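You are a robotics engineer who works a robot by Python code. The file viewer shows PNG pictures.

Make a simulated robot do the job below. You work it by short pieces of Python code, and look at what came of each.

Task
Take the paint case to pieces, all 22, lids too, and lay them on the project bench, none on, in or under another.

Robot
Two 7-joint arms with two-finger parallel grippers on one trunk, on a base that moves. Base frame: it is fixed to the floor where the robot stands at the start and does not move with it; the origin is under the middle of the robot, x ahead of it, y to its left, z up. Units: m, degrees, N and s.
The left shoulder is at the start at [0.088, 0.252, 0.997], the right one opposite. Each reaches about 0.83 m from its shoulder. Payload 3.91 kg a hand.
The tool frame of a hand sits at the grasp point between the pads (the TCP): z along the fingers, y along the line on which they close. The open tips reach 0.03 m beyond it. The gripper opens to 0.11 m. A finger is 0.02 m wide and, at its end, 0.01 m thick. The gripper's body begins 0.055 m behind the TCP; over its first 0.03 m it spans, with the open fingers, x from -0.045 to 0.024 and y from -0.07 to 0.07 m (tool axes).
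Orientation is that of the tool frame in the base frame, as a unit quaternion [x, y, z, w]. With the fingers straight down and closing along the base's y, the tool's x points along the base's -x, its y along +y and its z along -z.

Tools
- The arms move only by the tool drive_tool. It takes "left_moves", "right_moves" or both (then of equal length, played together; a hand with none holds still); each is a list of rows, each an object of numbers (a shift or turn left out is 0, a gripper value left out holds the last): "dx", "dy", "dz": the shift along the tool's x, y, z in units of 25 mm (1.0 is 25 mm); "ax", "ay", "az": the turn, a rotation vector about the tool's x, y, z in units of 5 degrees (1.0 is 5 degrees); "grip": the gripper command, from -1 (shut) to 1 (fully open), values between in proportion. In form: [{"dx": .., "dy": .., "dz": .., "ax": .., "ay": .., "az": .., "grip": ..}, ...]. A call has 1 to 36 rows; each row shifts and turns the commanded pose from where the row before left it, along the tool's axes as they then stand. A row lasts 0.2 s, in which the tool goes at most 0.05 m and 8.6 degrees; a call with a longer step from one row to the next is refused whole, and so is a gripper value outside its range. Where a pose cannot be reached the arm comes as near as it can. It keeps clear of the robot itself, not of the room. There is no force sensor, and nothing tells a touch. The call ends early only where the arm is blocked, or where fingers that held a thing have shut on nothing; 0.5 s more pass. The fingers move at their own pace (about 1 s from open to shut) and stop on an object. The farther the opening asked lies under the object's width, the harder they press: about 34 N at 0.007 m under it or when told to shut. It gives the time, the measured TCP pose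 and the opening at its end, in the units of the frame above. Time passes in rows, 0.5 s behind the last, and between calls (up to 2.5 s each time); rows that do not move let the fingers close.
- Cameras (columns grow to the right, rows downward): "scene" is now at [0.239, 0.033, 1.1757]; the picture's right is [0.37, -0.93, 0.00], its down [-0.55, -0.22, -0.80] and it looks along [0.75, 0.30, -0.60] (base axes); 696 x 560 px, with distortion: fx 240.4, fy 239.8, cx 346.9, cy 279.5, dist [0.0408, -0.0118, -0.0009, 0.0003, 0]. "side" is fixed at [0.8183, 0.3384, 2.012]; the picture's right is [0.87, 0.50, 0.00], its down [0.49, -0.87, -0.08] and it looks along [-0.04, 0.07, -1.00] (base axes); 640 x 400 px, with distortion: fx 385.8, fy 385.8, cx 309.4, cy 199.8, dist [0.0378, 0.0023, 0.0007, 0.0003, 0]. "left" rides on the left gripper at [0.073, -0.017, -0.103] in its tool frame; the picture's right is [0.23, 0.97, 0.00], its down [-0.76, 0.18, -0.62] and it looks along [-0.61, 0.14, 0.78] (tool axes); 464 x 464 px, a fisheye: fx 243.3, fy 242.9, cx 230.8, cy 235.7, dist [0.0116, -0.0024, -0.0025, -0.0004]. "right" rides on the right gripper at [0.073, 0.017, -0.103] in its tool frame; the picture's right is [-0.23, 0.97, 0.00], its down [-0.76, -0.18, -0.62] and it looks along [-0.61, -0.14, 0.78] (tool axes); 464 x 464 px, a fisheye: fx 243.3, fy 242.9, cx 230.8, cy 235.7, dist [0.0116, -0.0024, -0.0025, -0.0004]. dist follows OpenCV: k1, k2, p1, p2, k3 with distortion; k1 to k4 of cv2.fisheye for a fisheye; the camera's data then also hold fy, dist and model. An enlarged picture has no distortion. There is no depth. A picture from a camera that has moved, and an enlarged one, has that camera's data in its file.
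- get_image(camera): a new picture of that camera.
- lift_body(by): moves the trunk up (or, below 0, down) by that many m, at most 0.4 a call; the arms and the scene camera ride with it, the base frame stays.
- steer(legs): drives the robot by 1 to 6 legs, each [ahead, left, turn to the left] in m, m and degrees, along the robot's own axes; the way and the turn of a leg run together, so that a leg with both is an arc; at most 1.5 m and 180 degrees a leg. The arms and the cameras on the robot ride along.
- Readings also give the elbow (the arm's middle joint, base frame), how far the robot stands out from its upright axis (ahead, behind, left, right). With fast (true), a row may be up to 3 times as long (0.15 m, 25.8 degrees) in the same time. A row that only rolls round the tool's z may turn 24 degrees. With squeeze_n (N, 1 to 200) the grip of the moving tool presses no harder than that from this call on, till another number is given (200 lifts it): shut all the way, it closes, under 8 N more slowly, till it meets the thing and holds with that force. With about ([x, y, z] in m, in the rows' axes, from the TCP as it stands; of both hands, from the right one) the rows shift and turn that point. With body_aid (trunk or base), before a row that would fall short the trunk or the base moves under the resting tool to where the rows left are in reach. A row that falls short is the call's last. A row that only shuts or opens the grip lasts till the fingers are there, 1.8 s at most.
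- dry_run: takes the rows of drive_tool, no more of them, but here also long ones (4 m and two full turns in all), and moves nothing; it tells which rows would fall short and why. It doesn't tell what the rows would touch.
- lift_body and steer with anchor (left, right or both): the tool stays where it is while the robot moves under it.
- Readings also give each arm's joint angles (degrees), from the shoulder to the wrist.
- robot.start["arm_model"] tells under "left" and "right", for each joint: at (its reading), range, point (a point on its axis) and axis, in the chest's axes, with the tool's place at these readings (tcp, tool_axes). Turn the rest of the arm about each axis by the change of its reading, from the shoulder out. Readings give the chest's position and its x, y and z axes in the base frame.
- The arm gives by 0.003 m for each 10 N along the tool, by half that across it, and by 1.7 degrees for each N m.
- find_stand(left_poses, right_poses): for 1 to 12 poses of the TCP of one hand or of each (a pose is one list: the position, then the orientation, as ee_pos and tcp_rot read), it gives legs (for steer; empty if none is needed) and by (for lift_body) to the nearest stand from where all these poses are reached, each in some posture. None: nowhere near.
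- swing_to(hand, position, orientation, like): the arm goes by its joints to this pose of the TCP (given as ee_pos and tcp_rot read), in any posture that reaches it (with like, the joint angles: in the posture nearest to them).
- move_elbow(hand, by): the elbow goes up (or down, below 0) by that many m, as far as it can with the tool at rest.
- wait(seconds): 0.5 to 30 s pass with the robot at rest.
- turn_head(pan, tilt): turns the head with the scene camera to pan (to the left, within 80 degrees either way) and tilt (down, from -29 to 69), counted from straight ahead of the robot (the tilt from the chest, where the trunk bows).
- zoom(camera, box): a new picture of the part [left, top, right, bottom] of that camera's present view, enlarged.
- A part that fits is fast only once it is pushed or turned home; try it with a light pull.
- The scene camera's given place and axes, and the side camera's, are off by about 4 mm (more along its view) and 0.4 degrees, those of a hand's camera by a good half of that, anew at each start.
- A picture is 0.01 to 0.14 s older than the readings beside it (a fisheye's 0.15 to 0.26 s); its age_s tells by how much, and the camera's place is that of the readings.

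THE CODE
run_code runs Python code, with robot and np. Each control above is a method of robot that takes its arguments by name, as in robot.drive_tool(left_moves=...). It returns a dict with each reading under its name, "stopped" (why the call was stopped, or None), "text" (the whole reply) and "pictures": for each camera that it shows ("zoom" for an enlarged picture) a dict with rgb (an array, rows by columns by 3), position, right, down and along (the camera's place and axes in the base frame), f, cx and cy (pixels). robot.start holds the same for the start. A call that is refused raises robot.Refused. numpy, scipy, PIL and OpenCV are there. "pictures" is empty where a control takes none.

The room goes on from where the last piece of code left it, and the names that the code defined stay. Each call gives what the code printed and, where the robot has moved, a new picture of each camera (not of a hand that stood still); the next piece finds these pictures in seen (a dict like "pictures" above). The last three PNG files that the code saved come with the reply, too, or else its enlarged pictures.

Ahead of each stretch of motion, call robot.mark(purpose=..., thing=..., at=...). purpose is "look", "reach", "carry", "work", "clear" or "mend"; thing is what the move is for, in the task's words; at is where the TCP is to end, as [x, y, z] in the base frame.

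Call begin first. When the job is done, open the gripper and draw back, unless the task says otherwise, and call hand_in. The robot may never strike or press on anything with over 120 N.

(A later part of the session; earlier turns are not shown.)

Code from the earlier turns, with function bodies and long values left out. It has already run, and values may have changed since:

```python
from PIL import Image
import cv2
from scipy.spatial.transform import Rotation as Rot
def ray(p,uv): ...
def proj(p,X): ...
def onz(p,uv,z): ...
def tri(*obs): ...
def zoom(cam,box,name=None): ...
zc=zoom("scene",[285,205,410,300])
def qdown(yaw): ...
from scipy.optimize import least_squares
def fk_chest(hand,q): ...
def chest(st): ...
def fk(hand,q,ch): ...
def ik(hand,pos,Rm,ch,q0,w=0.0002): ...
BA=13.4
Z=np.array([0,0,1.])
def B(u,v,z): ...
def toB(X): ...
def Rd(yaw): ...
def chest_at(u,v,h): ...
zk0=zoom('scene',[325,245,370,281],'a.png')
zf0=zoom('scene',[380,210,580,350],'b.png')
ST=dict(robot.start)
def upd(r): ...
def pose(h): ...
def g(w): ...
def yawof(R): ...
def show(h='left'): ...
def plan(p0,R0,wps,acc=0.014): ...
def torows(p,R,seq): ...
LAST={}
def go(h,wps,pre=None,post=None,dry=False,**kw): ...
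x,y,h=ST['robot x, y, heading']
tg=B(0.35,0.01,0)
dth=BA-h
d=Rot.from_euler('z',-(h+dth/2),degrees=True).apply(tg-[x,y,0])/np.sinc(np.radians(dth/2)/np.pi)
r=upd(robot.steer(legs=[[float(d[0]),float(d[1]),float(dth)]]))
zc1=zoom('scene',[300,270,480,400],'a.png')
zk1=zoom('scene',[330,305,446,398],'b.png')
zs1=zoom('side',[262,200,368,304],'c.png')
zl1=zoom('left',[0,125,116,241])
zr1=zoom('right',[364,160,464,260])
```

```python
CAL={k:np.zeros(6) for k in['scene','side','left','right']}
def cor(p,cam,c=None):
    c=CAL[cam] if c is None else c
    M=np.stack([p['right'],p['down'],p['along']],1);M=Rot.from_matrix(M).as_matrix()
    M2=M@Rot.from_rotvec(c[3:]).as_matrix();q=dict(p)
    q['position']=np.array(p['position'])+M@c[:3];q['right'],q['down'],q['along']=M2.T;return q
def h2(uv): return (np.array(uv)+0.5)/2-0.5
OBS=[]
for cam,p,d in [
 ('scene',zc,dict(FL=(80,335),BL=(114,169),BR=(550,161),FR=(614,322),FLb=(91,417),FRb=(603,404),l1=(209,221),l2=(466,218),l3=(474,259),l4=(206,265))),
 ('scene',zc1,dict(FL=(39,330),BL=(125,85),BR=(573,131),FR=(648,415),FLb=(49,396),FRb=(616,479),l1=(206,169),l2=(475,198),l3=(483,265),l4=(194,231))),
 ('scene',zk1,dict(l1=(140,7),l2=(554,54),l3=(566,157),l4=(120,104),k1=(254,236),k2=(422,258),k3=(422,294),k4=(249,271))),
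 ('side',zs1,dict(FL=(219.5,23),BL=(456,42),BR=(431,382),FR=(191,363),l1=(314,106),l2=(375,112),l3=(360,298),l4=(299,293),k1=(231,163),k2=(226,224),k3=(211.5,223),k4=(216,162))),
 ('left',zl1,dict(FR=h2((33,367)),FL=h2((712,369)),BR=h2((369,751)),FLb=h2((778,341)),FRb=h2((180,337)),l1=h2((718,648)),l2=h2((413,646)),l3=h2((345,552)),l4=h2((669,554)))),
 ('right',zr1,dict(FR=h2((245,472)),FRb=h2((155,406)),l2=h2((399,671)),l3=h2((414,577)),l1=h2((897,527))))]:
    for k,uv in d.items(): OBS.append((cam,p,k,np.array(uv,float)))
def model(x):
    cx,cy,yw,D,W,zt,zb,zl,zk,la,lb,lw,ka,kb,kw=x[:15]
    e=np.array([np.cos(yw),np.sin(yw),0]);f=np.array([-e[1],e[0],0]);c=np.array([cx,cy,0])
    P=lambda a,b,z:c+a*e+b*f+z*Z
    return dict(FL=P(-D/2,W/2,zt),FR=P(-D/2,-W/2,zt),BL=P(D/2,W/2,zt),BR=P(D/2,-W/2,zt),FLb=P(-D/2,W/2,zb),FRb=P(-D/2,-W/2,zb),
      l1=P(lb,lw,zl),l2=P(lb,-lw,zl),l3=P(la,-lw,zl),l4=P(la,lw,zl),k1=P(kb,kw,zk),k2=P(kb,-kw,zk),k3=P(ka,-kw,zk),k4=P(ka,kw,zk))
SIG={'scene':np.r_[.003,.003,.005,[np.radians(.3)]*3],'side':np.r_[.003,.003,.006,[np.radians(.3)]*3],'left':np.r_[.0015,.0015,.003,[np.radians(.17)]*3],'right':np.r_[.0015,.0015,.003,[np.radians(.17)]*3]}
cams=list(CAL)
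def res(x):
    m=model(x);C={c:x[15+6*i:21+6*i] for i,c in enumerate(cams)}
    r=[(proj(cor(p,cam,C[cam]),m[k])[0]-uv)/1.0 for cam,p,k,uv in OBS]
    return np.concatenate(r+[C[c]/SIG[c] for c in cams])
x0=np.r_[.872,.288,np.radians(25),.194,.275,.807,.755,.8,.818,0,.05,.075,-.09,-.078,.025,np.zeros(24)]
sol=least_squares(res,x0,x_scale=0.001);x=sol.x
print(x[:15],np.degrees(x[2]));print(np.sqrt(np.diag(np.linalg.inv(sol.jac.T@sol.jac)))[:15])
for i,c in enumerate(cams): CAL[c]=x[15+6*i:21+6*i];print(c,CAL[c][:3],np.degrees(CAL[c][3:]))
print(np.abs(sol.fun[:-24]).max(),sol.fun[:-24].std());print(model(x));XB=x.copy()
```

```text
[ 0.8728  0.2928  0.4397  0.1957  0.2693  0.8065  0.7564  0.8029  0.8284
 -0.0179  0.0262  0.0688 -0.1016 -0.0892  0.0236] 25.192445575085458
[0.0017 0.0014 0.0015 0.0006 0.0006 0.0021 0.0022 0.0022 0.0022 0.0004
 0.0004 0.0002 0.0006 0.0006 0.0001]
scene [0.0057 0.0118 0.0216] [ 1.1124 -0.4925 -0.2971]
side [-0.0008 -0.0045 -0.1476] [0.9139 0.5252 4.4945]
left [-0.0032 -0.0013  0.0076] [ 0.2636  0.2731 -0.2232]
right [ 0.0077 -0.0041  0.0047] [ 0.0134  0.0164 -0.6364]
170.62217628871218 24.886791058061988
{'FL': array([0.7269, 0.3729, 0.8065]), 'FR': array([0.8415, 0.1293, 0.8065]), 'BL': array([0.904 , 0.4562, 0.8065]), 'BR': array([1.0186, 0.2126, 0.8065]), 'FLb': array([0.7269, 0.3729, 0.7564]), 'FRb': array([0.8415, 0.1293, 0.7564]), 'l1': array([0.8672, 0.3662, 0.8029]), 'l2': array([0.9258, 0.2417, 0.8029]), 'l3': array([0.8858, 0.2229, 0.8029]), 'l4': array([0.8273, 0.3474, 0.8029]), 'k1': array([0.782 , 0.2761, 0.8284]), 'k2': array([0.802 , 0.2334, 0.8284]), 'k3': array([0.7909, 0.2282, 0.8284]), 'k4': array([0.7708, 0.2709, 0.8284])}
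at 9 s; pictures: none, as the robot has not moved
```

```python
fix=dict(l1=(375,112),l2=(360,298),l3=(299,293),l4=(314,106))
OBS=[(c,p,k,np.array(fix[k],float) if c=='side' and k in fix else uv) for c,p,k,uv in OBS]
sol=least_squares(res,x0,x_scale=0.001);x=sol.x
print(x[:15],np.degrees(x[2]));print(np.sqrt(np.diag(np.linalg.inv(sol.jac.T@sol.jac)))[:15])
for i,c in enumerate(cams): CAL[c]=x[15+6*i:21+6*i];print(c,CAL[c][:3],np.degrees(CAL[c][3:]))
print(np.abs(sol.fun[:-24]).max(),sol.fun[:-24].std());print(model(x));XB=x.copy()
ch=chest(ST)
q=np.array([120,20,-80,90,90,-95,50.])
for n,p,y in [('knob',[0.787,0.25,0.87],-65),('out',[0.60,0.16,0.83],-65),('lidplace',B(0.93,0.53,0.8),-77),('lidplace2',B(0.97,0.49,0.8),13),('boxBL',[0.89,0.42,0.79],25),('boxBR',[0.98,0.22,0.79],25),('boxFR',[0.86,0.16,0.79],25)]:
    r=ik('left',np.array(p),Rd(y).as_matrix(),ch,q);print(n,r[0].round(),round(r[1],4),round(r[2],1), fk('left',r[0],ch)[2][3])
```

```text
[ 0.8707  0.2872  0.4347  0.1916  0.2715  0.8134  0.7618  0.8071  0.8224
 -0.0149  0.0345  0.075  -0.0894 -0.0767  0.0248] 24.906738969068364
[0.0017 0.0014 0.0015 0.0006 0.0006 0.0021 0.0022 0.0022 0.0022 0.0004
 0.0004 0.0002 0.0006 0.0006 0.0002]
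scene [ 0.0028 -0.0015  0.005 ] [ 0.2882  0.0345 -0.1631]
side [-0.0001 -0.0001  0.0044] [ 0.0803 -0.0173  0.114 ]
left [0.0006 0.0018 0.0005] [ 0.1167 -0.1684 -0.1691]
right [-0.0006 -0.0017 -0.0013] [ 0.1685 -0.0298 -0.0712]
3.8926724433282516 0.7126136719978055
{'FL': array([0.7266, 0.37  , 0.8134]), 'FR': array([0.841 , 0.1237, 0.8134]), 'BL': array([0.9004, 0.4507, 0.8134]), 'BR': array([1.0147, 0.2044, 0.8134]), 'FLb': array([0.7266, 0.37  , 0.7618]), 'FRb': array([0.841 , 0.1237, 0.7618]), 'l1': array([0.8704, 0.3698, 0.8071]), 'l2': array([0.9336, 0.2337, 0.8071]), 'l3': array([0.8887, 0.2129, 0.8071]), 'l4': array([0.8255, 0.349 , 0.8071]), 'k1': array([0.7906, 0.2774, 0.8224]), 'k2': array([0.8115, 0.2324, 0.8224]), 'k3': array([0.8   , 0.227 , 0.8224]), 'k4': array([0.7791, 0.272 , 0.8224])}
knob [ 125.   23.  -79.   97.   91. -101.   -2.] 0.0 0.0 [0.6214 0.5036 1.0006]
out [122.  15. -82. 130.  91. -98.  38.] 0.0 0.0 [0.6403 0.4629 0.9764]
lidplace [121.  55. -83.  54.  86. -91. -90.] 0.0 0.0 [0.4896 0.6322 0.9842]
lidplace2 [122.  44. -83.  43.  85. -92.  -1.] 0.0 0.0 [0.5386 0.5998 0.9847]
boxBL [120.  28. -83.  68.  84. -92.  52.] 0.0 0.0 [0.6023 0.5315 0.9705]
boxBR [124. -17. -85.  11.  84. -87.  41.] 0.009 2.4 [0.6596 0.2787 0.9882]
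boxFR [120.   3. -84.  70.  83. -93.  80.] 0.0 0.0 [0.659  0.394  0.9664]
at 9 s; pictures: none, as the robot has not moved
```

```python
CY=np.degrees(XB[2]);E=np.array([np.cos(XB[2]),np.sin(XB[2]),0]);F=np.array([-E[1],E[0],0]);C0=np.array([XB[0],XB[1],0])
knob=C0+E*(XB[12]+XB[13])/2;print(knob)
q1=ik('left',knob+0.92*Z,Rd(CY-90).as_matrix(),ch,q)[0];q0=np.array(ST['left_joint angles']);print(q1)
for s in np.linspace(0,1,11):
    p,R,pts=fk('left',q0+(q1-q0)*s,ch);print(p,R[:,2],pts[3])
go('left',[dict(p=knob+0.92*Z,R=Rd(CY-90))],dry=True)
```

```text
[0.7953 0.2522 0.    ]
[ 129.3933   20.8005  -75.2587   92.6676   94.1666 -105.7898   -4.3803]
[0.5944 0.6034 1.0894] [-0.0017 -0.0006 -0.9999] [0.3026 0.6162 1.1805]
[0.5732 0.6447 1.0519] [ 0.0568 -0.1218 -0.9909] [0.2761 0.6408 1.128 ]
[0.57   0.6638 1.0031] [ 0.0984 -0.2455 -0.9643] [0.27   0.6586 1.0704]
[0.5869 0.66   0.9532] [ 0.114  -0.3602 -0.9258] [0.2849 0.6689 1.0145]
[0.621  0.634  0.9114] [ 0.0984 -0.4528 -0.8861] [0.3192 0.6709 0.9671]
[0.665  0.5885 0.8841] [ 0.0541 -0.5094 -0.8588] [0.3685 0.6643 0.9336]
[0.7103 0.5279 0.8733] [-0.007  -0.518  -0.8553] [0.4272 0.6484 0.9179]
[0.749  0.4577 0.8766] [-0.065  -0.4701 -0.8802] [0.4885 0.6231 0.9211]
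[0.7761 0.3843 0.8892] [-0.0958 -0.363  -0.9268] [0.5456 0.5885 0.9424]
[0.7907 0.3139 0.9051] [-0.0781 -0.2018 -0.9762] [0.5926 0.5454 0.9785]
[0.7953 0.2522 0.92  ] [ 0.     -0.     -0.9999] [0.6249 0.4949 1.0244]
13 left hand would fall short: row 10, 11, 12, 13 (row 10: joint 2 at its end (1 is at the shoulder); short by 0.011 m and 2.0 degrees; another posture of the arm reaches the last pose; with body_aid the robot looks for a place from which the rows are in reach)
at 9 s; pictures: scene, side
```

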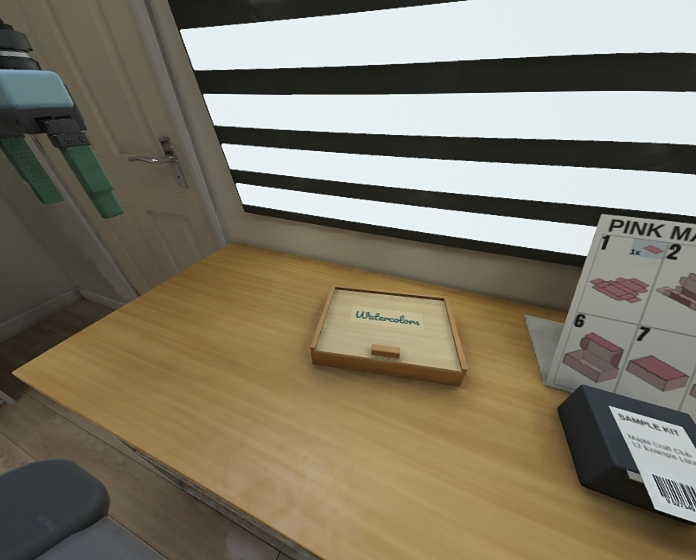

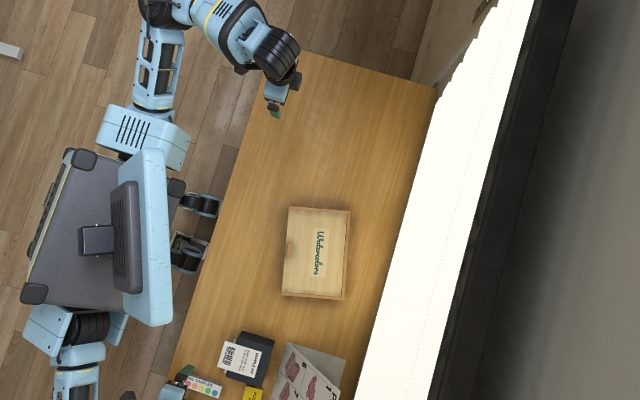

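```python
robot.mark(purpose="reach",thing="paint case lid",at=[float(knob[0]),float(knob[1]),0.84])
r=upd(robot.swing_to(hand='left',position=(knob+0.925*Z).tolist(),orientation=qdown(CY-90).tolist(),like=q1.tolist()));print(r['text'])
za=zoom('left',[140,110,320,290],'a.png'); zb_=zoom('scene',[300,230,480,400],'b.png')
```

```text
time: 14.1
left_ee_pos: [0.7955, 0.2519, 0.9242]
left_tcp_rot: [0.537, 0.843, 0.001, -0.001]
left_finger_gap: 0.1101
left_joint angles: [131.5, 21.0, -77.6, 92.6, 96.0, -104.3, -4.3]
left_elbow: [0.6234, 0.4954, 1.0363]
right_ee_pos: [0.7404, -0.1705, 1.0192]
right_tcp_rot: [-0.107, 0.994, -0.001, 0.0]
right_finger_gap: 0.11
right_joint angles: [150.9, 68.9, -77.5, 120.7, -61.7, 115.0, -120.8]
right_elbow: [0.6274, -0.4187, 1.0655]
trunk travel left (down, up): [-0.256, 0.258]
robot x, y, heading: [0.2979, 0.0692, 12.2]
stands out: [0.594, 0.321, 0.412, 0.623]
chest position: [0.3688, 0.088, 1.0113]
chest axes: [[0.7929, 0.1709, -0.5848], [-0.2106, 0.9776, 0.0001], [0.5717, 0.1231, 0.8112]]
head pan, tilt: [22.0, 36.5]
at 14 s; pictures: scene, left, side, a.png, b.png
```

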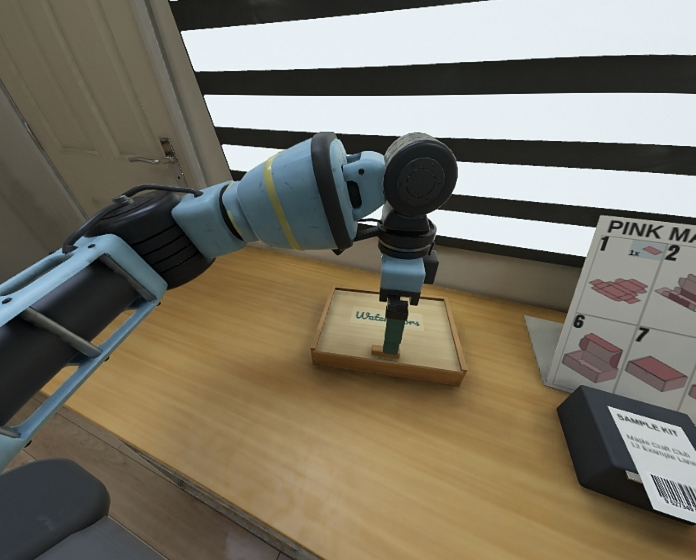

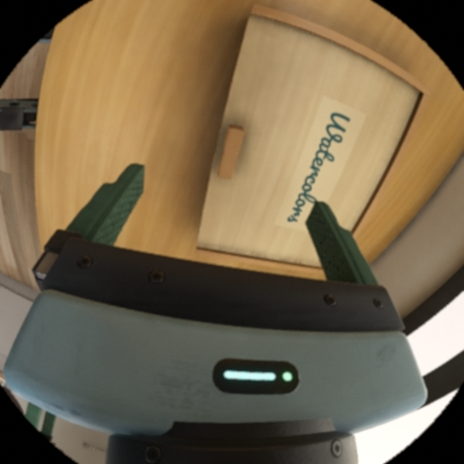

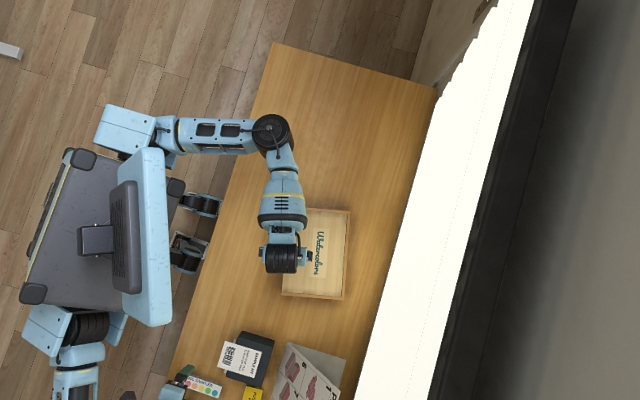

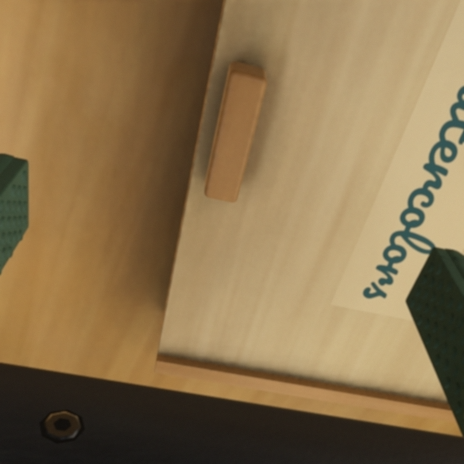

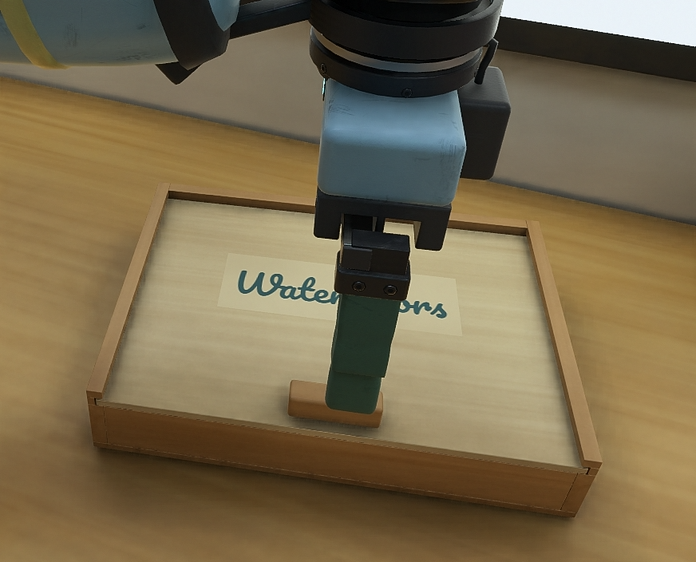

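```python
def big(p,name,k=2):
    Image.fromarray(p['rgb']).resize((p['rgb'].shape[1]*k,p['rgb'].shape[0]*k),Image.LANCZOS).save(name)
zl2=zoom('left',[190,90,370,270]);big(zl2,'a.png')
zl3=zoom('left',[235,0,435,150]);big(zl3,'b.png')
m=model(XB)
for p in (zl2,zl3):
    print({k:(proj(cor(p,'left'),v)[0]*2+0.5).round() for k,v in m.items()})
```

```text
{'FL': array([ 339., -604.]), 'FR': array([ 49., 855.]), 'BL': array([1482., -154.]), 'BR': array([633., 954.]), 'FLb': array([ 305., -463.]), 'FRb': array([ 67., 751.]), 'l1': array([878., 169.]), 'l2': array([536., 765.]), 'l3': array([372., 733.]), 'l4': array([645.,  99.]), 'k1': array([257., 319.]), 'k2': array([198., 547.]), 'k3': array([143., 535.]), 'k4': array([193., 303.])}
{'FL': array([ 58., 327.]), 'FR': array([-71., 973.]), 'BL': array([564., 526.]), 'BR': array([ 188., 1017.]), 'FLb': array([ 42., 390.]), 'FRb': array([-63., 927.]), 'l1': array([296., 669.]), 'l2': array([145., 933.]), 'l3': array([ 72., 919.]), 'l4': array([193., 638.]), 'k1': array([ 21., 736.]), 'k2': array([ -5., 837.]), 'k3': array([-29., 832.]), 'k4': array([ -7., 729.])}
at 14 s; pictures: a.png, b.png
```

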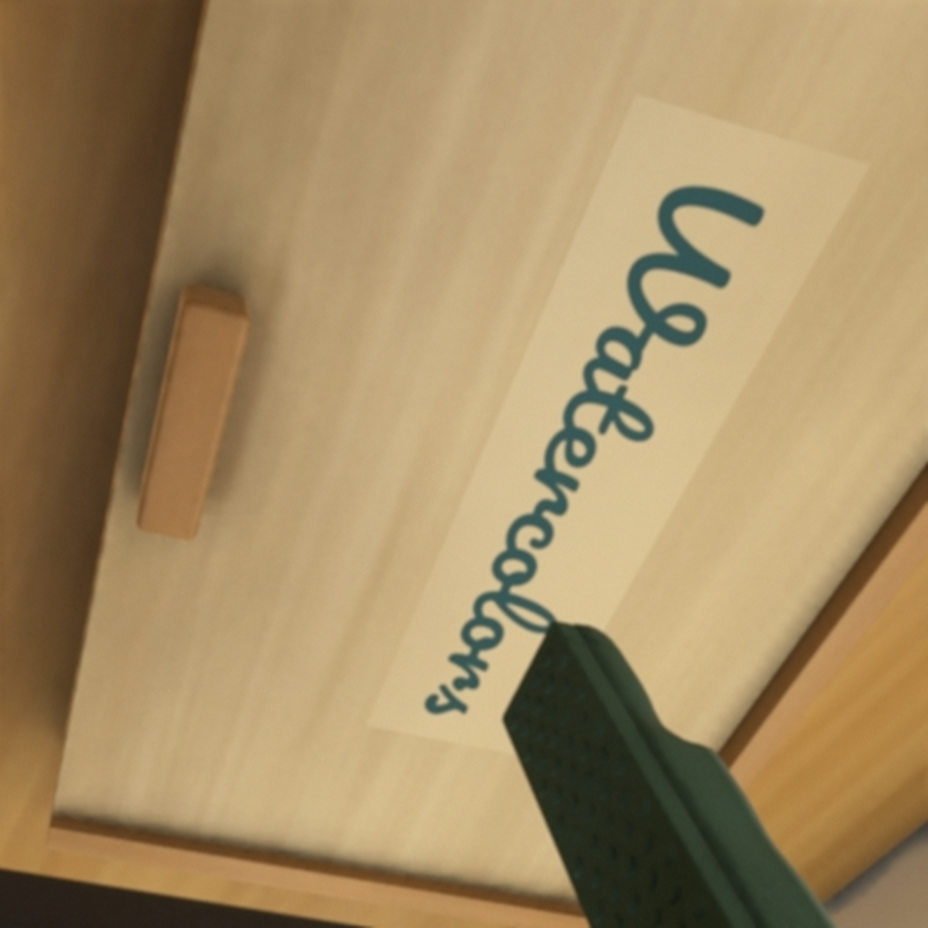

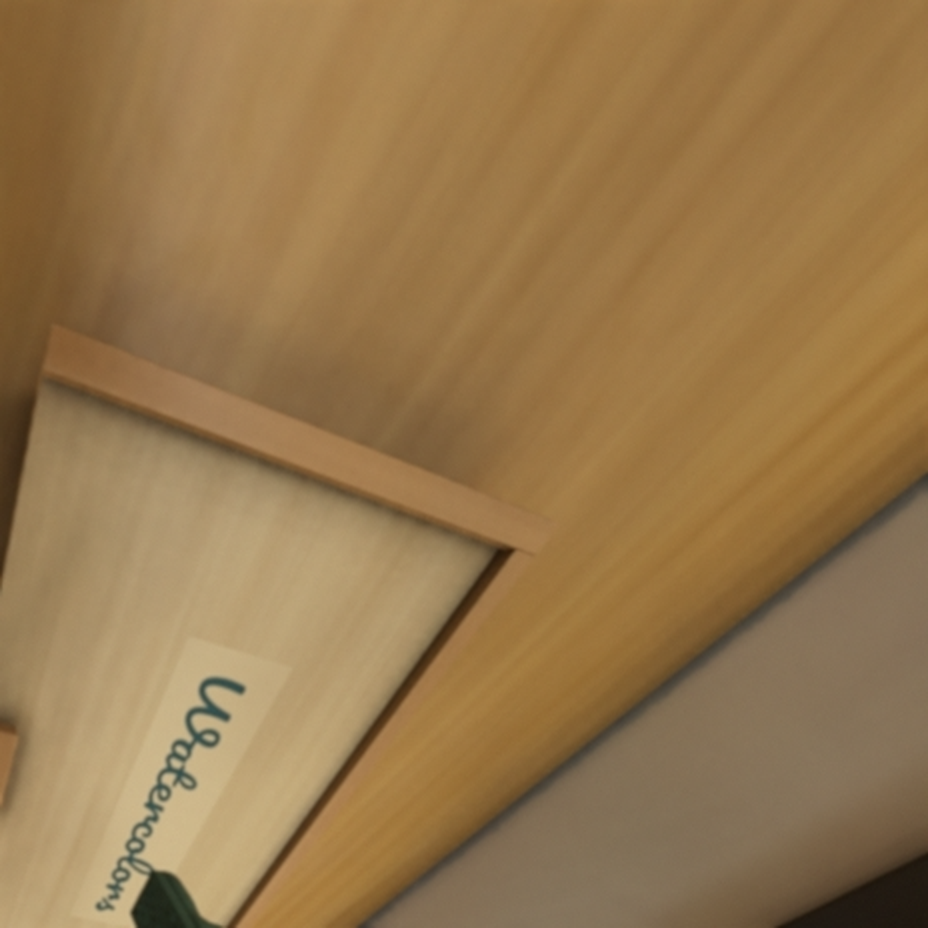

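```python
for p,d in [(zl2,dict(l1=(870,163),l4=(637,93),l3=(367,724),FR=(48,845))),(zl3,dict(FL=(53,324),BL=(558,522)))]:
    for k,uv in d.items(): OBS.append(('left',p,k,h2(uv)))
sol=least_squares(res,XB,x_scale=0.001);x=sol.x
print(x[:15],np.degrees(x[2]));print(np.sqrt(np.diag(np.linalg.inv(sol.jac.T@sol.jac)))[:15])
for i,c in enumerate(cams): CAL[c]=x[15+6*i:21+6*i];print(c,CAL[c][:3],np.degrees(CAL[c][3:]))
print(np.abs(sol.fun[:-24]).max(),sol.fun[:-24].std());XB=x.copy()
CY=np.degrees(XB[2]);E=np.array([np.cos(XB[2]),np.sin(XB[2]),0]);F=np.array([-E[1],E[0],0]);C0=np.array([XB[0],XB[1],0])
knob=C0+E*(XB[12]+XB[13])/2;print(knob)
p,R=pose('left')
for t in [(0.01,0.055,0.03),(-0.01,0.055,0.03)]: print(proj(cor(zl2,'left'),p+R.apply(t))*2+.5)
for t in [(0.01,-0.055,0.03),(-0.01,-0.055,0.03)]: print(proj(cor(za,'left'),p+R.apply(t)))
for t in [(0.01,-0.065,0.03),(-0.01,-0.065,0.03)]: print(proj(cor(zb_,'scene'),p+R.apply(t)))
```

```text
[ 0.8708  0.2884  0.4348  0.1917  0.2716  0.8123  0.7607  0.806   0.8214
 -0.015   0.0345  0.075  -0.0895 -0.0768  0.0248] 24.910304055283703
[0.0009 0.0007 0.0013 0.0005 0.0006 0.0017 0.0018 0.0018 0.0018 0.0003
 0.0004 0.0002 0.0005 0.0006 0.0002]
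scene [ 0.002  -0.0013  0.0061] [ 0.2646  0.015  -0.1654]
side [-0.     -0.0003  0.005 ] [0.1178 0.0078 0.1087]
left [ 0.0018  0.0022 -0.0003] [ 0.0435 -0.0702 -0.0796]
right [-0.    -0.002 -0.001] [ 0.1901 -0.0403 -0.0844]
4.026942695807634 0.7221177074161009
[0.7954 0.2533 0.    ]
[[545.5488 614.4323]]
[[492.6394 716.5708]]
[[ 29.9374 156.6891]]
[[ 30.0796 225.6835]]
[[327.1985 408.5644]]
[[375.5574 415.1642]]
at 14 s; pictures: none, as the robot has not moved
```

```python
ZB=0.7607
go('left',[dict(p=knob+0.839*Z,R=Rd(CY-90),w=0.035,v=0.02)],post=[{'grip':-1}])
robot.mark(purpose="work",thing="paint case lid",at=(knob-0.2*E+0.839*Z).tolist())
go('left',[dict(p=knob-0.03*E+0.839*Z,R=Rd(CY-90),v=0.008)])
zb_=zoom('scene',[300,270,480,415],'b.png');print({k:(proj(cor(zb_,'scene'),v)[0]).round() for k,v in model(XB).items()})
```

```text
t 16.4 left [0.7951 0.2541 0.8385] B [0.8323 0.0629 0.8385] yaw -65.1 zaxis [ 0.0028  0.0006 -1.    ] gap 0.0131 [126.2, 23.2, -85.5, 96.4, 90.7, -94.5, -4.0]
t 17.8 left [0.7681 0.24   0.8402] B [0.8028 0.0555 0.8402] yaw -65.0 zaxis [-0.0038 -0.0023 -1.    ] gap 0.0131 [125.9, 23.7, -84.8, 102.2, 91.4, -95.0, 1.3]
{'FL': array([ 41., 303.]), 'FR': array([647., 387.]), 'BL': array([126.,  58.]), 'BR': array([572., 104.]), 'FLb': array([ 49., 369.]), 'FRb': array([614., 452.]), 'l1': array([207., 141.]), 'l2': array([474., 172.]), 'l3': array([483., 239.]), 'l4': array([194., 204.]), 'k1': array([281., 290.]), 'k2': array([389., 304.]), 'k3': array([390., 327.]), 'k4': array([279., 312.])}
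at 18 s; pictures: scene, left, side, b.png
```

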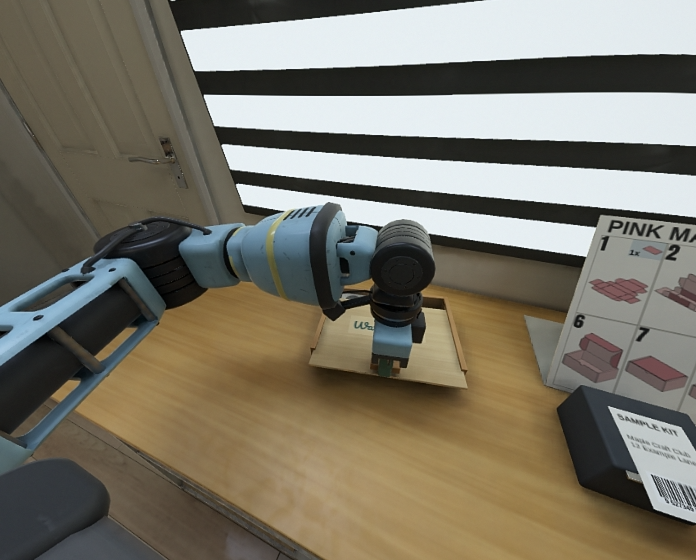

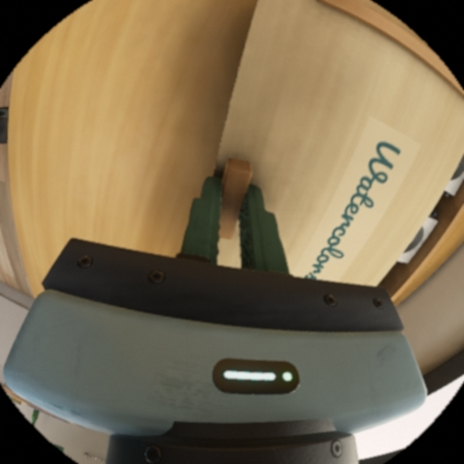

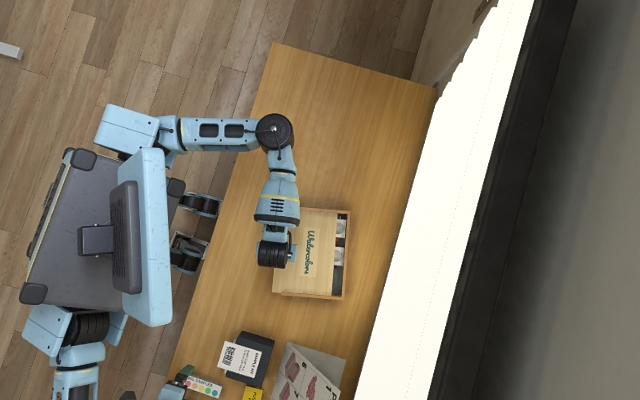

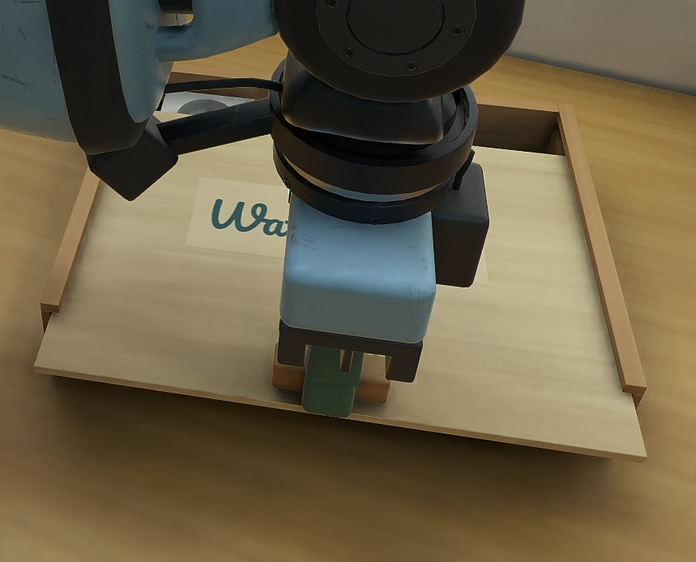

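```python
CMD={'left':(np.array([0.7683,0.2402,0.8403]),pose('left')[1]),'right':pose('right')}
def go(h,wps,pre=None,post=None,dry=False,**kw):
    p,R=CMD[h];seq=plan(p,R,wps) if wps else []
    rows=(pre or [])+torows(p,R,seq)+(post or [])
    if dry:
        print(len(rows),robot.dry_run(**{h+'_moves':rows[:36]})['text']);return
    for i in range(0,len(rows),36):
        r=upd(robot.drive_tool(**{h+'_moves':rows[i:i+36]},**kw));LAST['r']=r
        if r['stopped']:
            print(r['text']);CMD[h]=pose(h);show(h);raise RuntimeError('stopped')
    if seq: CMD[h]=(seq[-1][0],seq[-1][1])
    pm,Rm=pose(h)
    print('t %.1f'%ST['time'],h,pm,'err mm',((pm-CMD[h][0])*1000).round(1),'rot err',np.degrees((Rm*CMD[h][1].inv()).as_rotvec()).round(2),'gap',ST[h+'_finger_gap'],np.round(ST[h+'_joint angles']).astype(int),'rows',len(rows))
    if np.linalg.norm(pm-CMD[h][0])>0.008:
        print(r['text']);raise RuntimeError('off')
    return r
go('left',[dict(p=knob-0.05*E+0.8395*Z,R=Rd(CY-90),v=0.016),dict(p=knob-0.198*E+0.8395*Z,v=0.016)])
zs2=zoom('side',[262,200,368,304],'a.png');zc2=zoom('scene',[300,270,480,415],'b.png')
```

```text
t 20.6 left [0.6148 0.1702 0.8384] err mm [-1.   0.3 -1.1] rot err [ 0.    0.   -0.42] gap 0.0131 [127  18 -85 129  95 -94  34] rows 12
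at 21 s; pictures: scene, left, side, a.png, b.png
```

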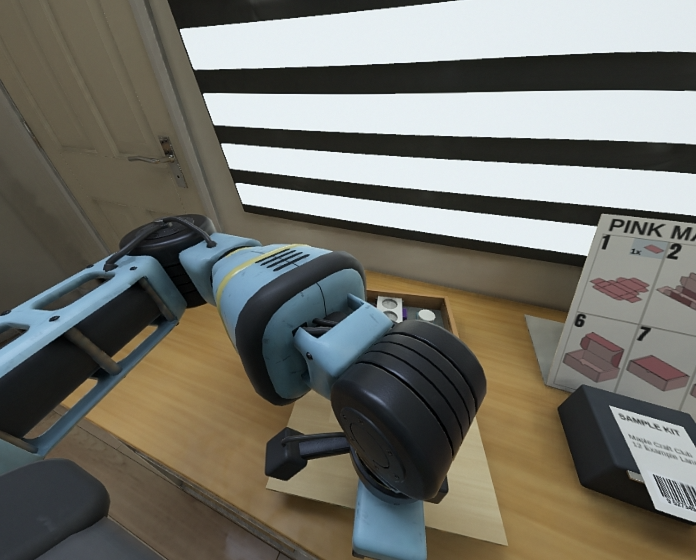

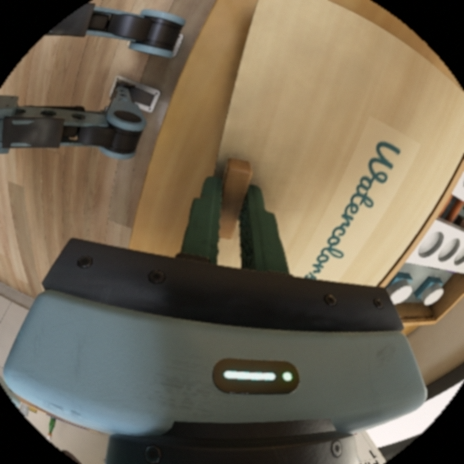

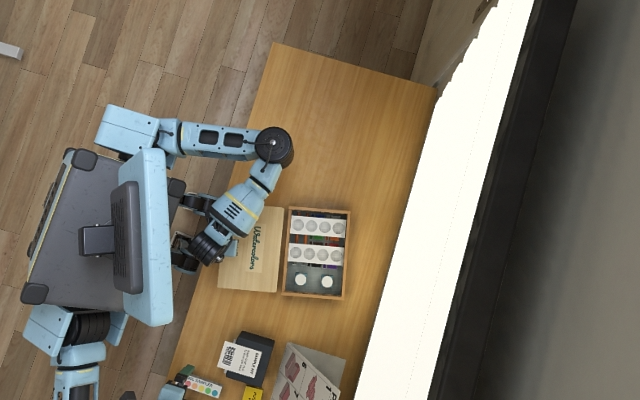

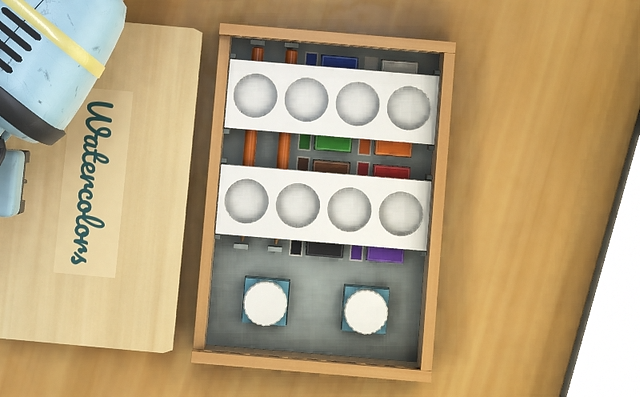

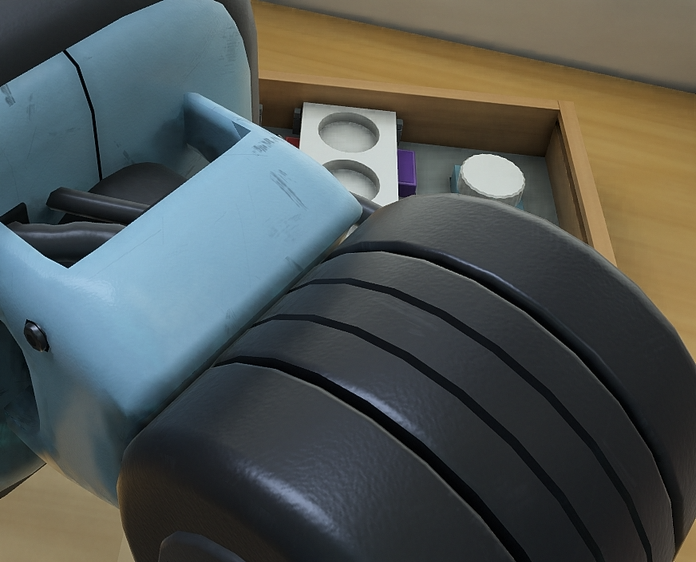

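```python
def onplane(p,uv,X0,n):
    o,d=ray(p,uv);return o+d*np.dot(X0-o,n)/np.dot(d,n)
def toC(X): return np.array([np.dot(X-C0,E),np.dot(X-C0,F),X[2]])
def C(a,b,z): return C0+a*E+b*F+z*Z
X0=model(XB)['FL']
for uv in [(350,283),(350,305),(350,456),(350,482)]: print(toC(onplane(cor(zk0,'scene'),uv,X0,E)))
for uv in [(200,32),(171,350),(193,28)]: print(toC(onz(cor(zs2,'side'),uv,0.806)))
p,R=CMD['left']
wps=[dict(p=p+0.05*Z-0.003*E,r=0.03,v=0.02),dict(p=B(0.72,0.42,0.885),R=Rd(-72),r=0.15,v=0.035),dict(p=B(0.92,0.53,0.86),R=Rd(BA-90),r=0.04,v=0.035),dict(p=B(0.92,0.53,0.803),v=0.012)]
go('left',wps,dry=True)
```

```text
[-0.0958  0.0002  0.8055]
[-0.0958  0.0002  0.8007]
[-0.0958  0.      0.7667]
[-0.0958 -0.      0.7606]
[-0.1121  0.1276  0.806 ]
[-0.1133 -0.1285  0.806 ]
[-0.1181  0.1304  0.806 ]
27 every row is in reach
at 21 s; pictures: scene, side
```

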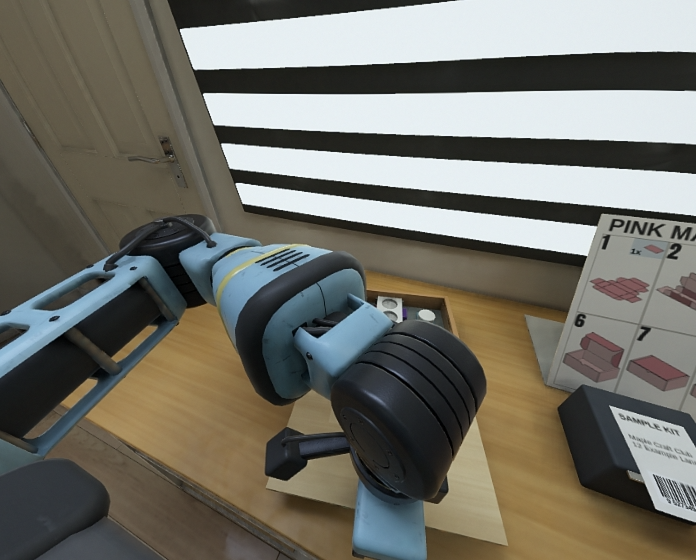

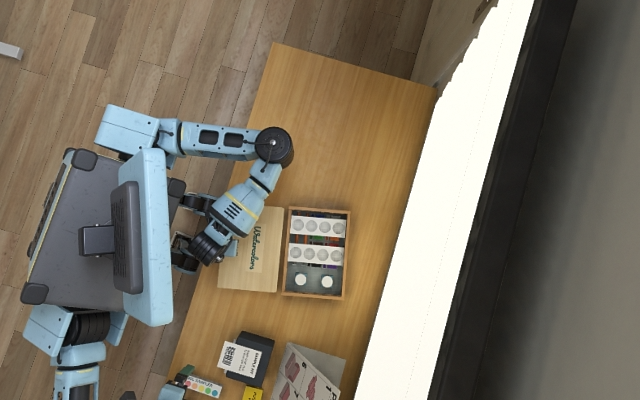

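```python
wps[-1]['p']=B(0.92,0.53,0.7992)
robot.mark(purpose="carry",thing="paint case lid",at=wps[-1]['p'].tolist())
go('left',wps)
robot.mark(purpose="clear",thing="paint case lid",at=wps[-1]['p'].tolist())
go('left',None,pre=[{'grip':g(0.04)}])
zs2=zoom('side',[262,200,368,266],'a.png');zc2=zoom('scene',[305,275,421,375],'b.png');zc3=zoom('scene',[360,285,476,385],'c.png')
```

```text
t 26.4 left [0.7744 0.7297 0.8003] err mm [2.3 0.9 1.1] rot err [-0.07 -0.09 -0.16] gap 0.0131 [117  56 -75  58  82 -94 -89] rows 27
t 26.9 left [0.7745 0.7297 0.8005] err mm [2.4 0.9 1.3] rot err [-0.07 -0.09 -0.16] gap 0.0401 [117  56 -75  57  82 -94 -89] rows 1
at 27 s; pictures: scene, left, side, a.png, b.png, c.png
```

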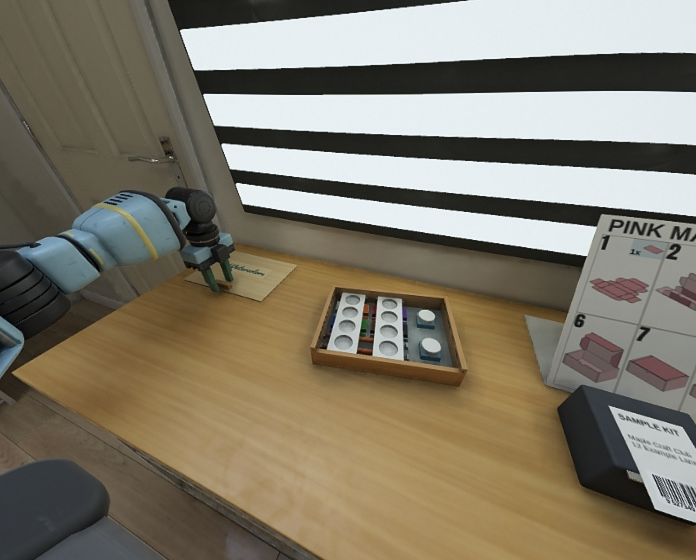

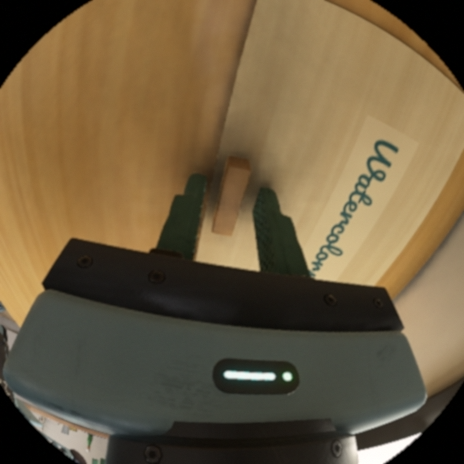

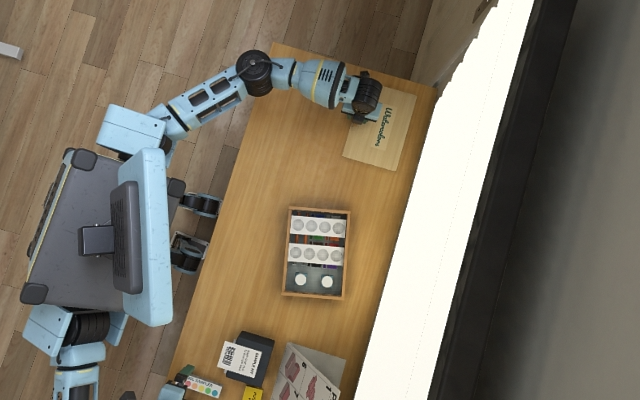

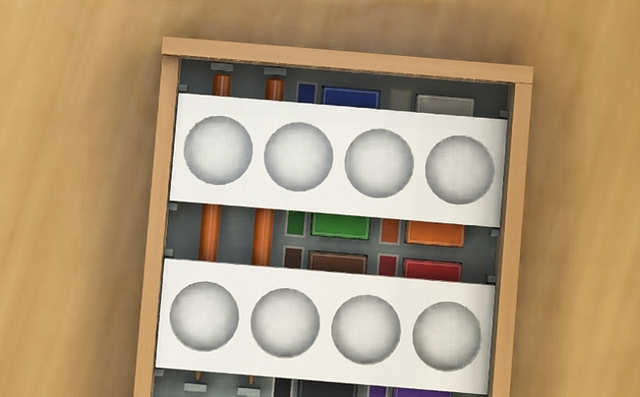

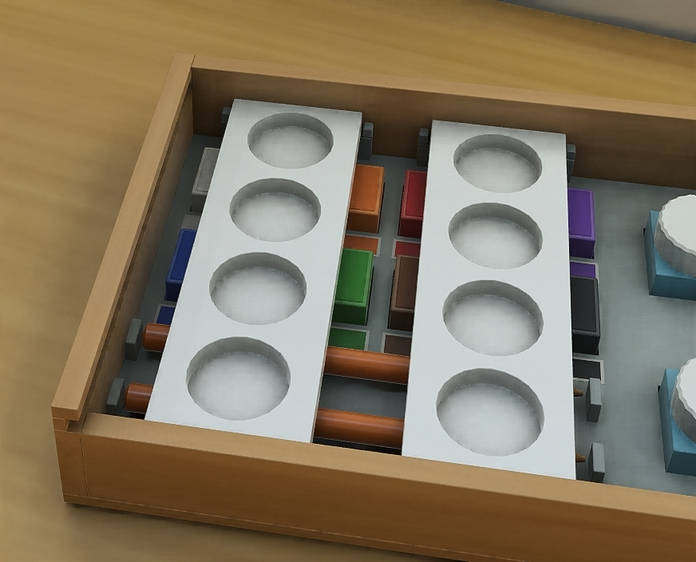

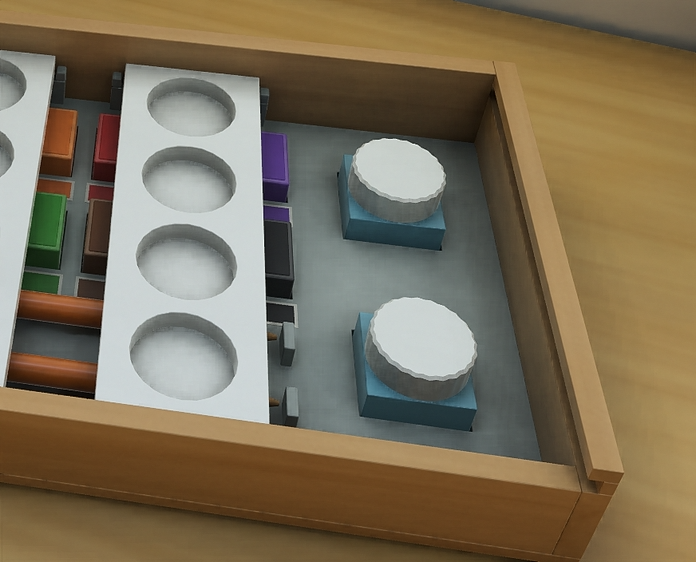

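```python
zs3=zoom('side',[262,236,368,302],'c.png')
s2,s3,c2,c3=cor(zs2,'side'),cor(zs3,'side'),cor(zc2,'scene'),cor(zc3,'scene')
for n,a,b in [('caseFL',(162,37),(52,407)),('caseBL',(534,66),(175,55)),('pal1 BL',(506,119),(233,99)),('pal1 BR',(499,228),(362,112)),('pal2 BL',(495,285),(432,120)),('pal2 BR',(487,394),(566,133)),
 ('pal1 w1',(218,150),(238,378)),('pal2 w1',(204,316),(490,412)),
 ('orange FR',(407,243),(379,207)),('orange BR',(463,247),(384,166)),('green FR',(311,235),(366,296)),('red FL',(403,259),(402,212)),('red BL',(462,263),(406,170)),('white BL',(474,98),(203,147)),('white FL',(417,94),(191,186)),
 ('stop2R',(248,392),(596,391)),('stop1R',(195,387),(599,457)),('stop2L',(275,71),(133,331)),('stop1L',(221,67),(115,392)),('tip2',(251,383),(584,395))]:
    X,e=tri((s2,a),(c2,b));print(n,toC(X),np.round(e[0],4))
from PIL import ImageDraw
def ortho(p,z,ar=(-0.1,0.1),br=(-0.14,0.14),s=4000,name=None,fr=None,step=0.01):
    fr=fr or C
    H=int((ar[1]-ar[0])*s);W=int((br[1]-br[0])*s)
    gb,ga=np.meshgrid(br[1]-np.arange(W)/s,ar[1]-np.arange(H)/s)
    o=fr(0,0,z);X=o+ga[...,None]*(fr(1,0,z)-o)+gb[...,None]*(fr(0,1,z)-o)
    X=X.reshape(-1,3)
    if 'dist' in p: uv=proj(p,X)
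    else:
        d=X-p['position'];uv=np.stack([d@p['right'],d@p['down']],1)/(d@p['along'])[:,None]*p['f']+[p['cx'],p['cy']]
    uv=uv.reshape(H,W,2).astype(np.float32)
    arr=cv2.remap(p['rgb'],uv[...,0],uv[...,1],cv2.INTER_CUBIC)
    im=Image.fromarray(arr);d=ImageDraw.Draw(im)
    for a in np.arange(np.ceil(ar[0]/step-1e-6),ar[1]/step+1e-6)*step:
        y=(ar[1]-a)*s;d.text((1,y-5),'%d'%round(a*1000),fill=(255,255,0))
        for b in np.arange(np.ceil(br[0]/step-1e-6),br[1]/step+1e-6)*step:
            xx=(br[1]-b)*s;d.line([xx-2,y,xx+2,y],fill=(0,255,255));d.line([xx,y-2,xx,y+2],fill=(0,255,255))
    for b in np.arange(np.ceil(br[0]/step-1e-6),br[1]/step+1e-6)*step: d.text(((br[1]-b)*s-8,1),'%d'%round(b*1000),fill=(255,255,0))
    if name: im.save(name)
    return arr
ortho(s2,0.797,name='a.png');ortho(c3,0.797,name='b.png');
```

```text
caseFL [-0.0964  0.1354  0.8131] 0.0
caseBL [0.0959 0.1361 0.8112] 0.0001
pal1 BL [0.0846 0.1083 0.7992] 0.0001
pal1 BR [0.0852 0.0519 0.7992] 0.0003
pal2 BL [0.0853 0.0222 0.7987] 0.0
pal2 BR [ 0.0853 -0.0338  0.7994] 0.0001
pal1 w1 [-0.0633  0.0801  0.7985] 0.0
pal2 w1 [-0.0633 -0.0059  0.7983] 0.0001
orange FR [0.0388 0.04   0.789 ] 0.0001
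orange BR [0.0684 0.0403 0.7847] 0.0002
green FR [-0.0115  0.0403  0.7908] 0.0003
red FL [0.0374 0.0311 0.789 ] 0.0003
red BL [0.0687 0.0314 0.7836] 0.0003
white BL [0.0684 0.1185 0.7842] 0.0002
white FL [0.0381 0.1177 0.7893] 0.0001
stop2R [-0.0376 -0.0439  0.7852] 0.0
stop1R [-0.0653 -0.0438  0.785 ] 0.0001
stop2L [-0.0372  0.1241  0.7848] 0.0001
stop1L [-0.0657  0.1238  0.7851] 0.0001
tip2 [-0.0365 -0.04    0.7809] 0.0004
at 27 s; pictures: c.png, a.png, b.png
```

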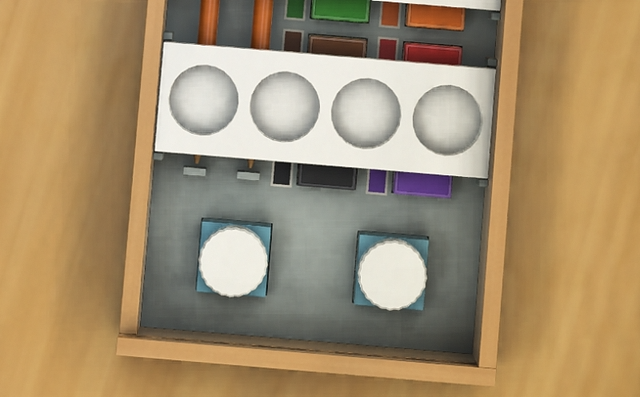

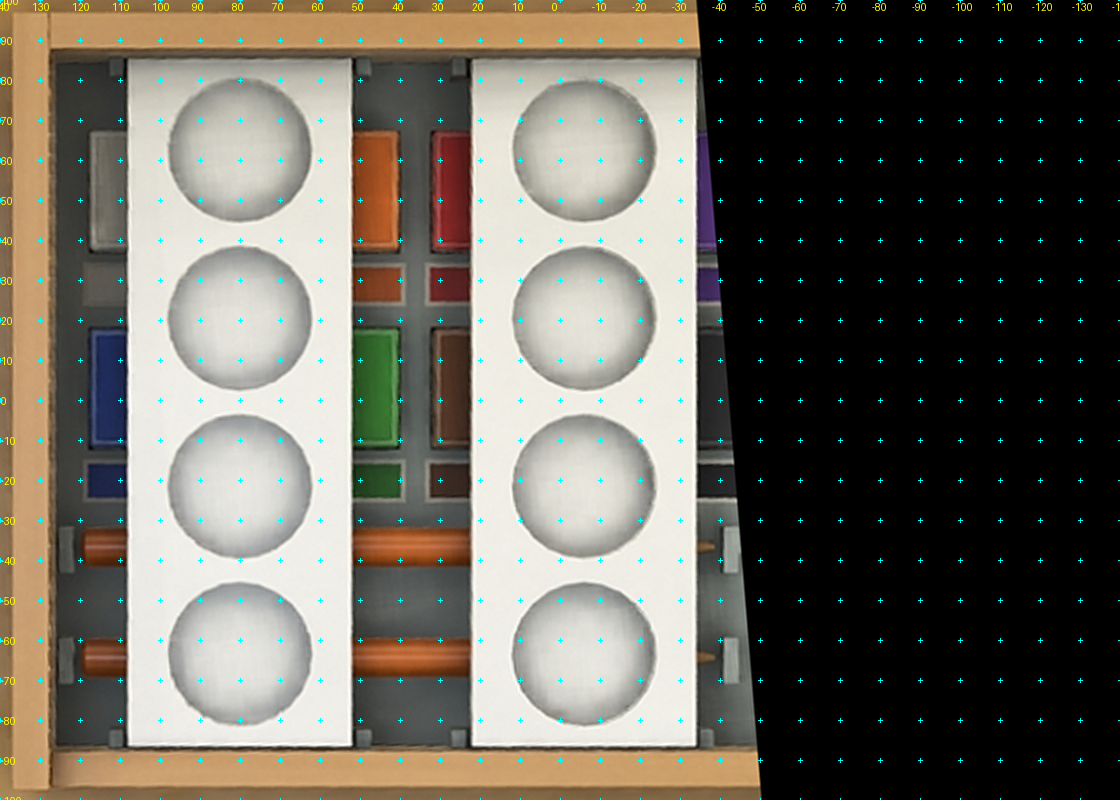

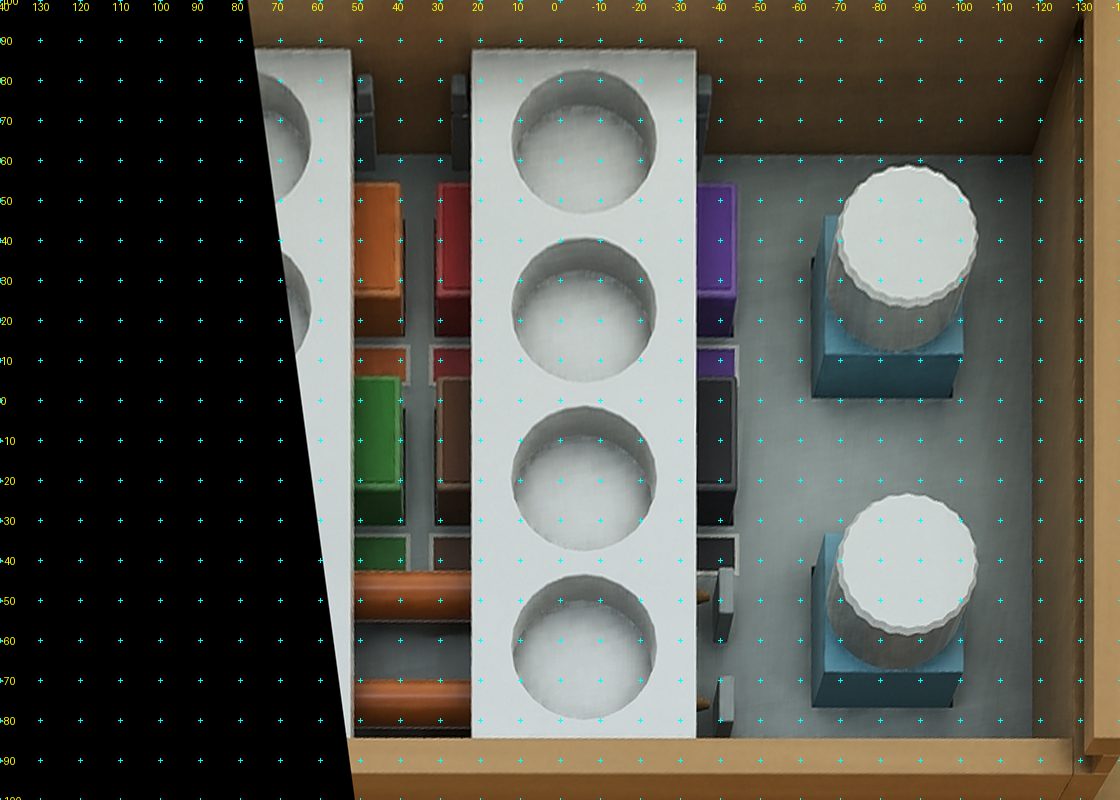

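```python
pr,Rr_=np.array(robot.start['right_ee_pos']),Rot.from_quat(robot.start['right_tcp_rot'])
for uv in [(101,385),(76,379),(73,366),(81,306),(71,302),(76,240),(89,180),(129,183),(87,174)]:
    print(uv,Rr_.inv().apply(onplane(cor(zf0,'scene'),uv,pr+Rr_.apply([0.01,0,0]),Rr_.apply([1,0,0]))-pr))
for n,a,b in [('cap front',(233.5,262),(423,338)),('cap back',(392,275),(398,170)),('potF FR',(267,297),(476,409)),('potF FL',(198,291),(366,395)),('potB FR',(424,309),(445,230)),('potB FL',(355,304),(349,219))]:
    X,e=tri((s3,a),(c3,b));print(n,toC(X),np.round(e[0],4))
ortho(s3,0.797,name='a.png');
zoom('scene',[405,300,450,365],'b.png');zoom('scene',[170,230,310,330],'c.png');
```

```text
(101, 385) [0.01   0.0561 0.0293]
(76, 379) [0.01   0.0639 0.0295]
(73, 366) [0.01   0.0655 0.0245]
(81, 306) [0.01   0.0663 0.0009]
(71, 302) [0.01   0.0694 0.0003]
(76, 240) [ 0.01    0.0709 -0.0215]
(89, 180) [ 0.01    0.07   -0.0411]
(129, 183) [ 0.01    0.0596 -0.0425]
(87, 174) [ 0.01    0.0708 -0.0428]
cap front [-0.041  -0.0869  0.7967] 0.0001
cap back [ 0.0405 -0.0867  0.797 ] 0.0002
potF FR [-0.0233 -0.1152  0.7409] 0.0041
potF FL [-0.0561 -0.0874  0.7814] 0.0177
potB FR [ 0.0609 -0.1134  0.7473] 0.0037
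potB FL [ 0.025  -0.0871  0.7834] 0.0178
at 27 s; pictures: a.png, b.png, c.png
```

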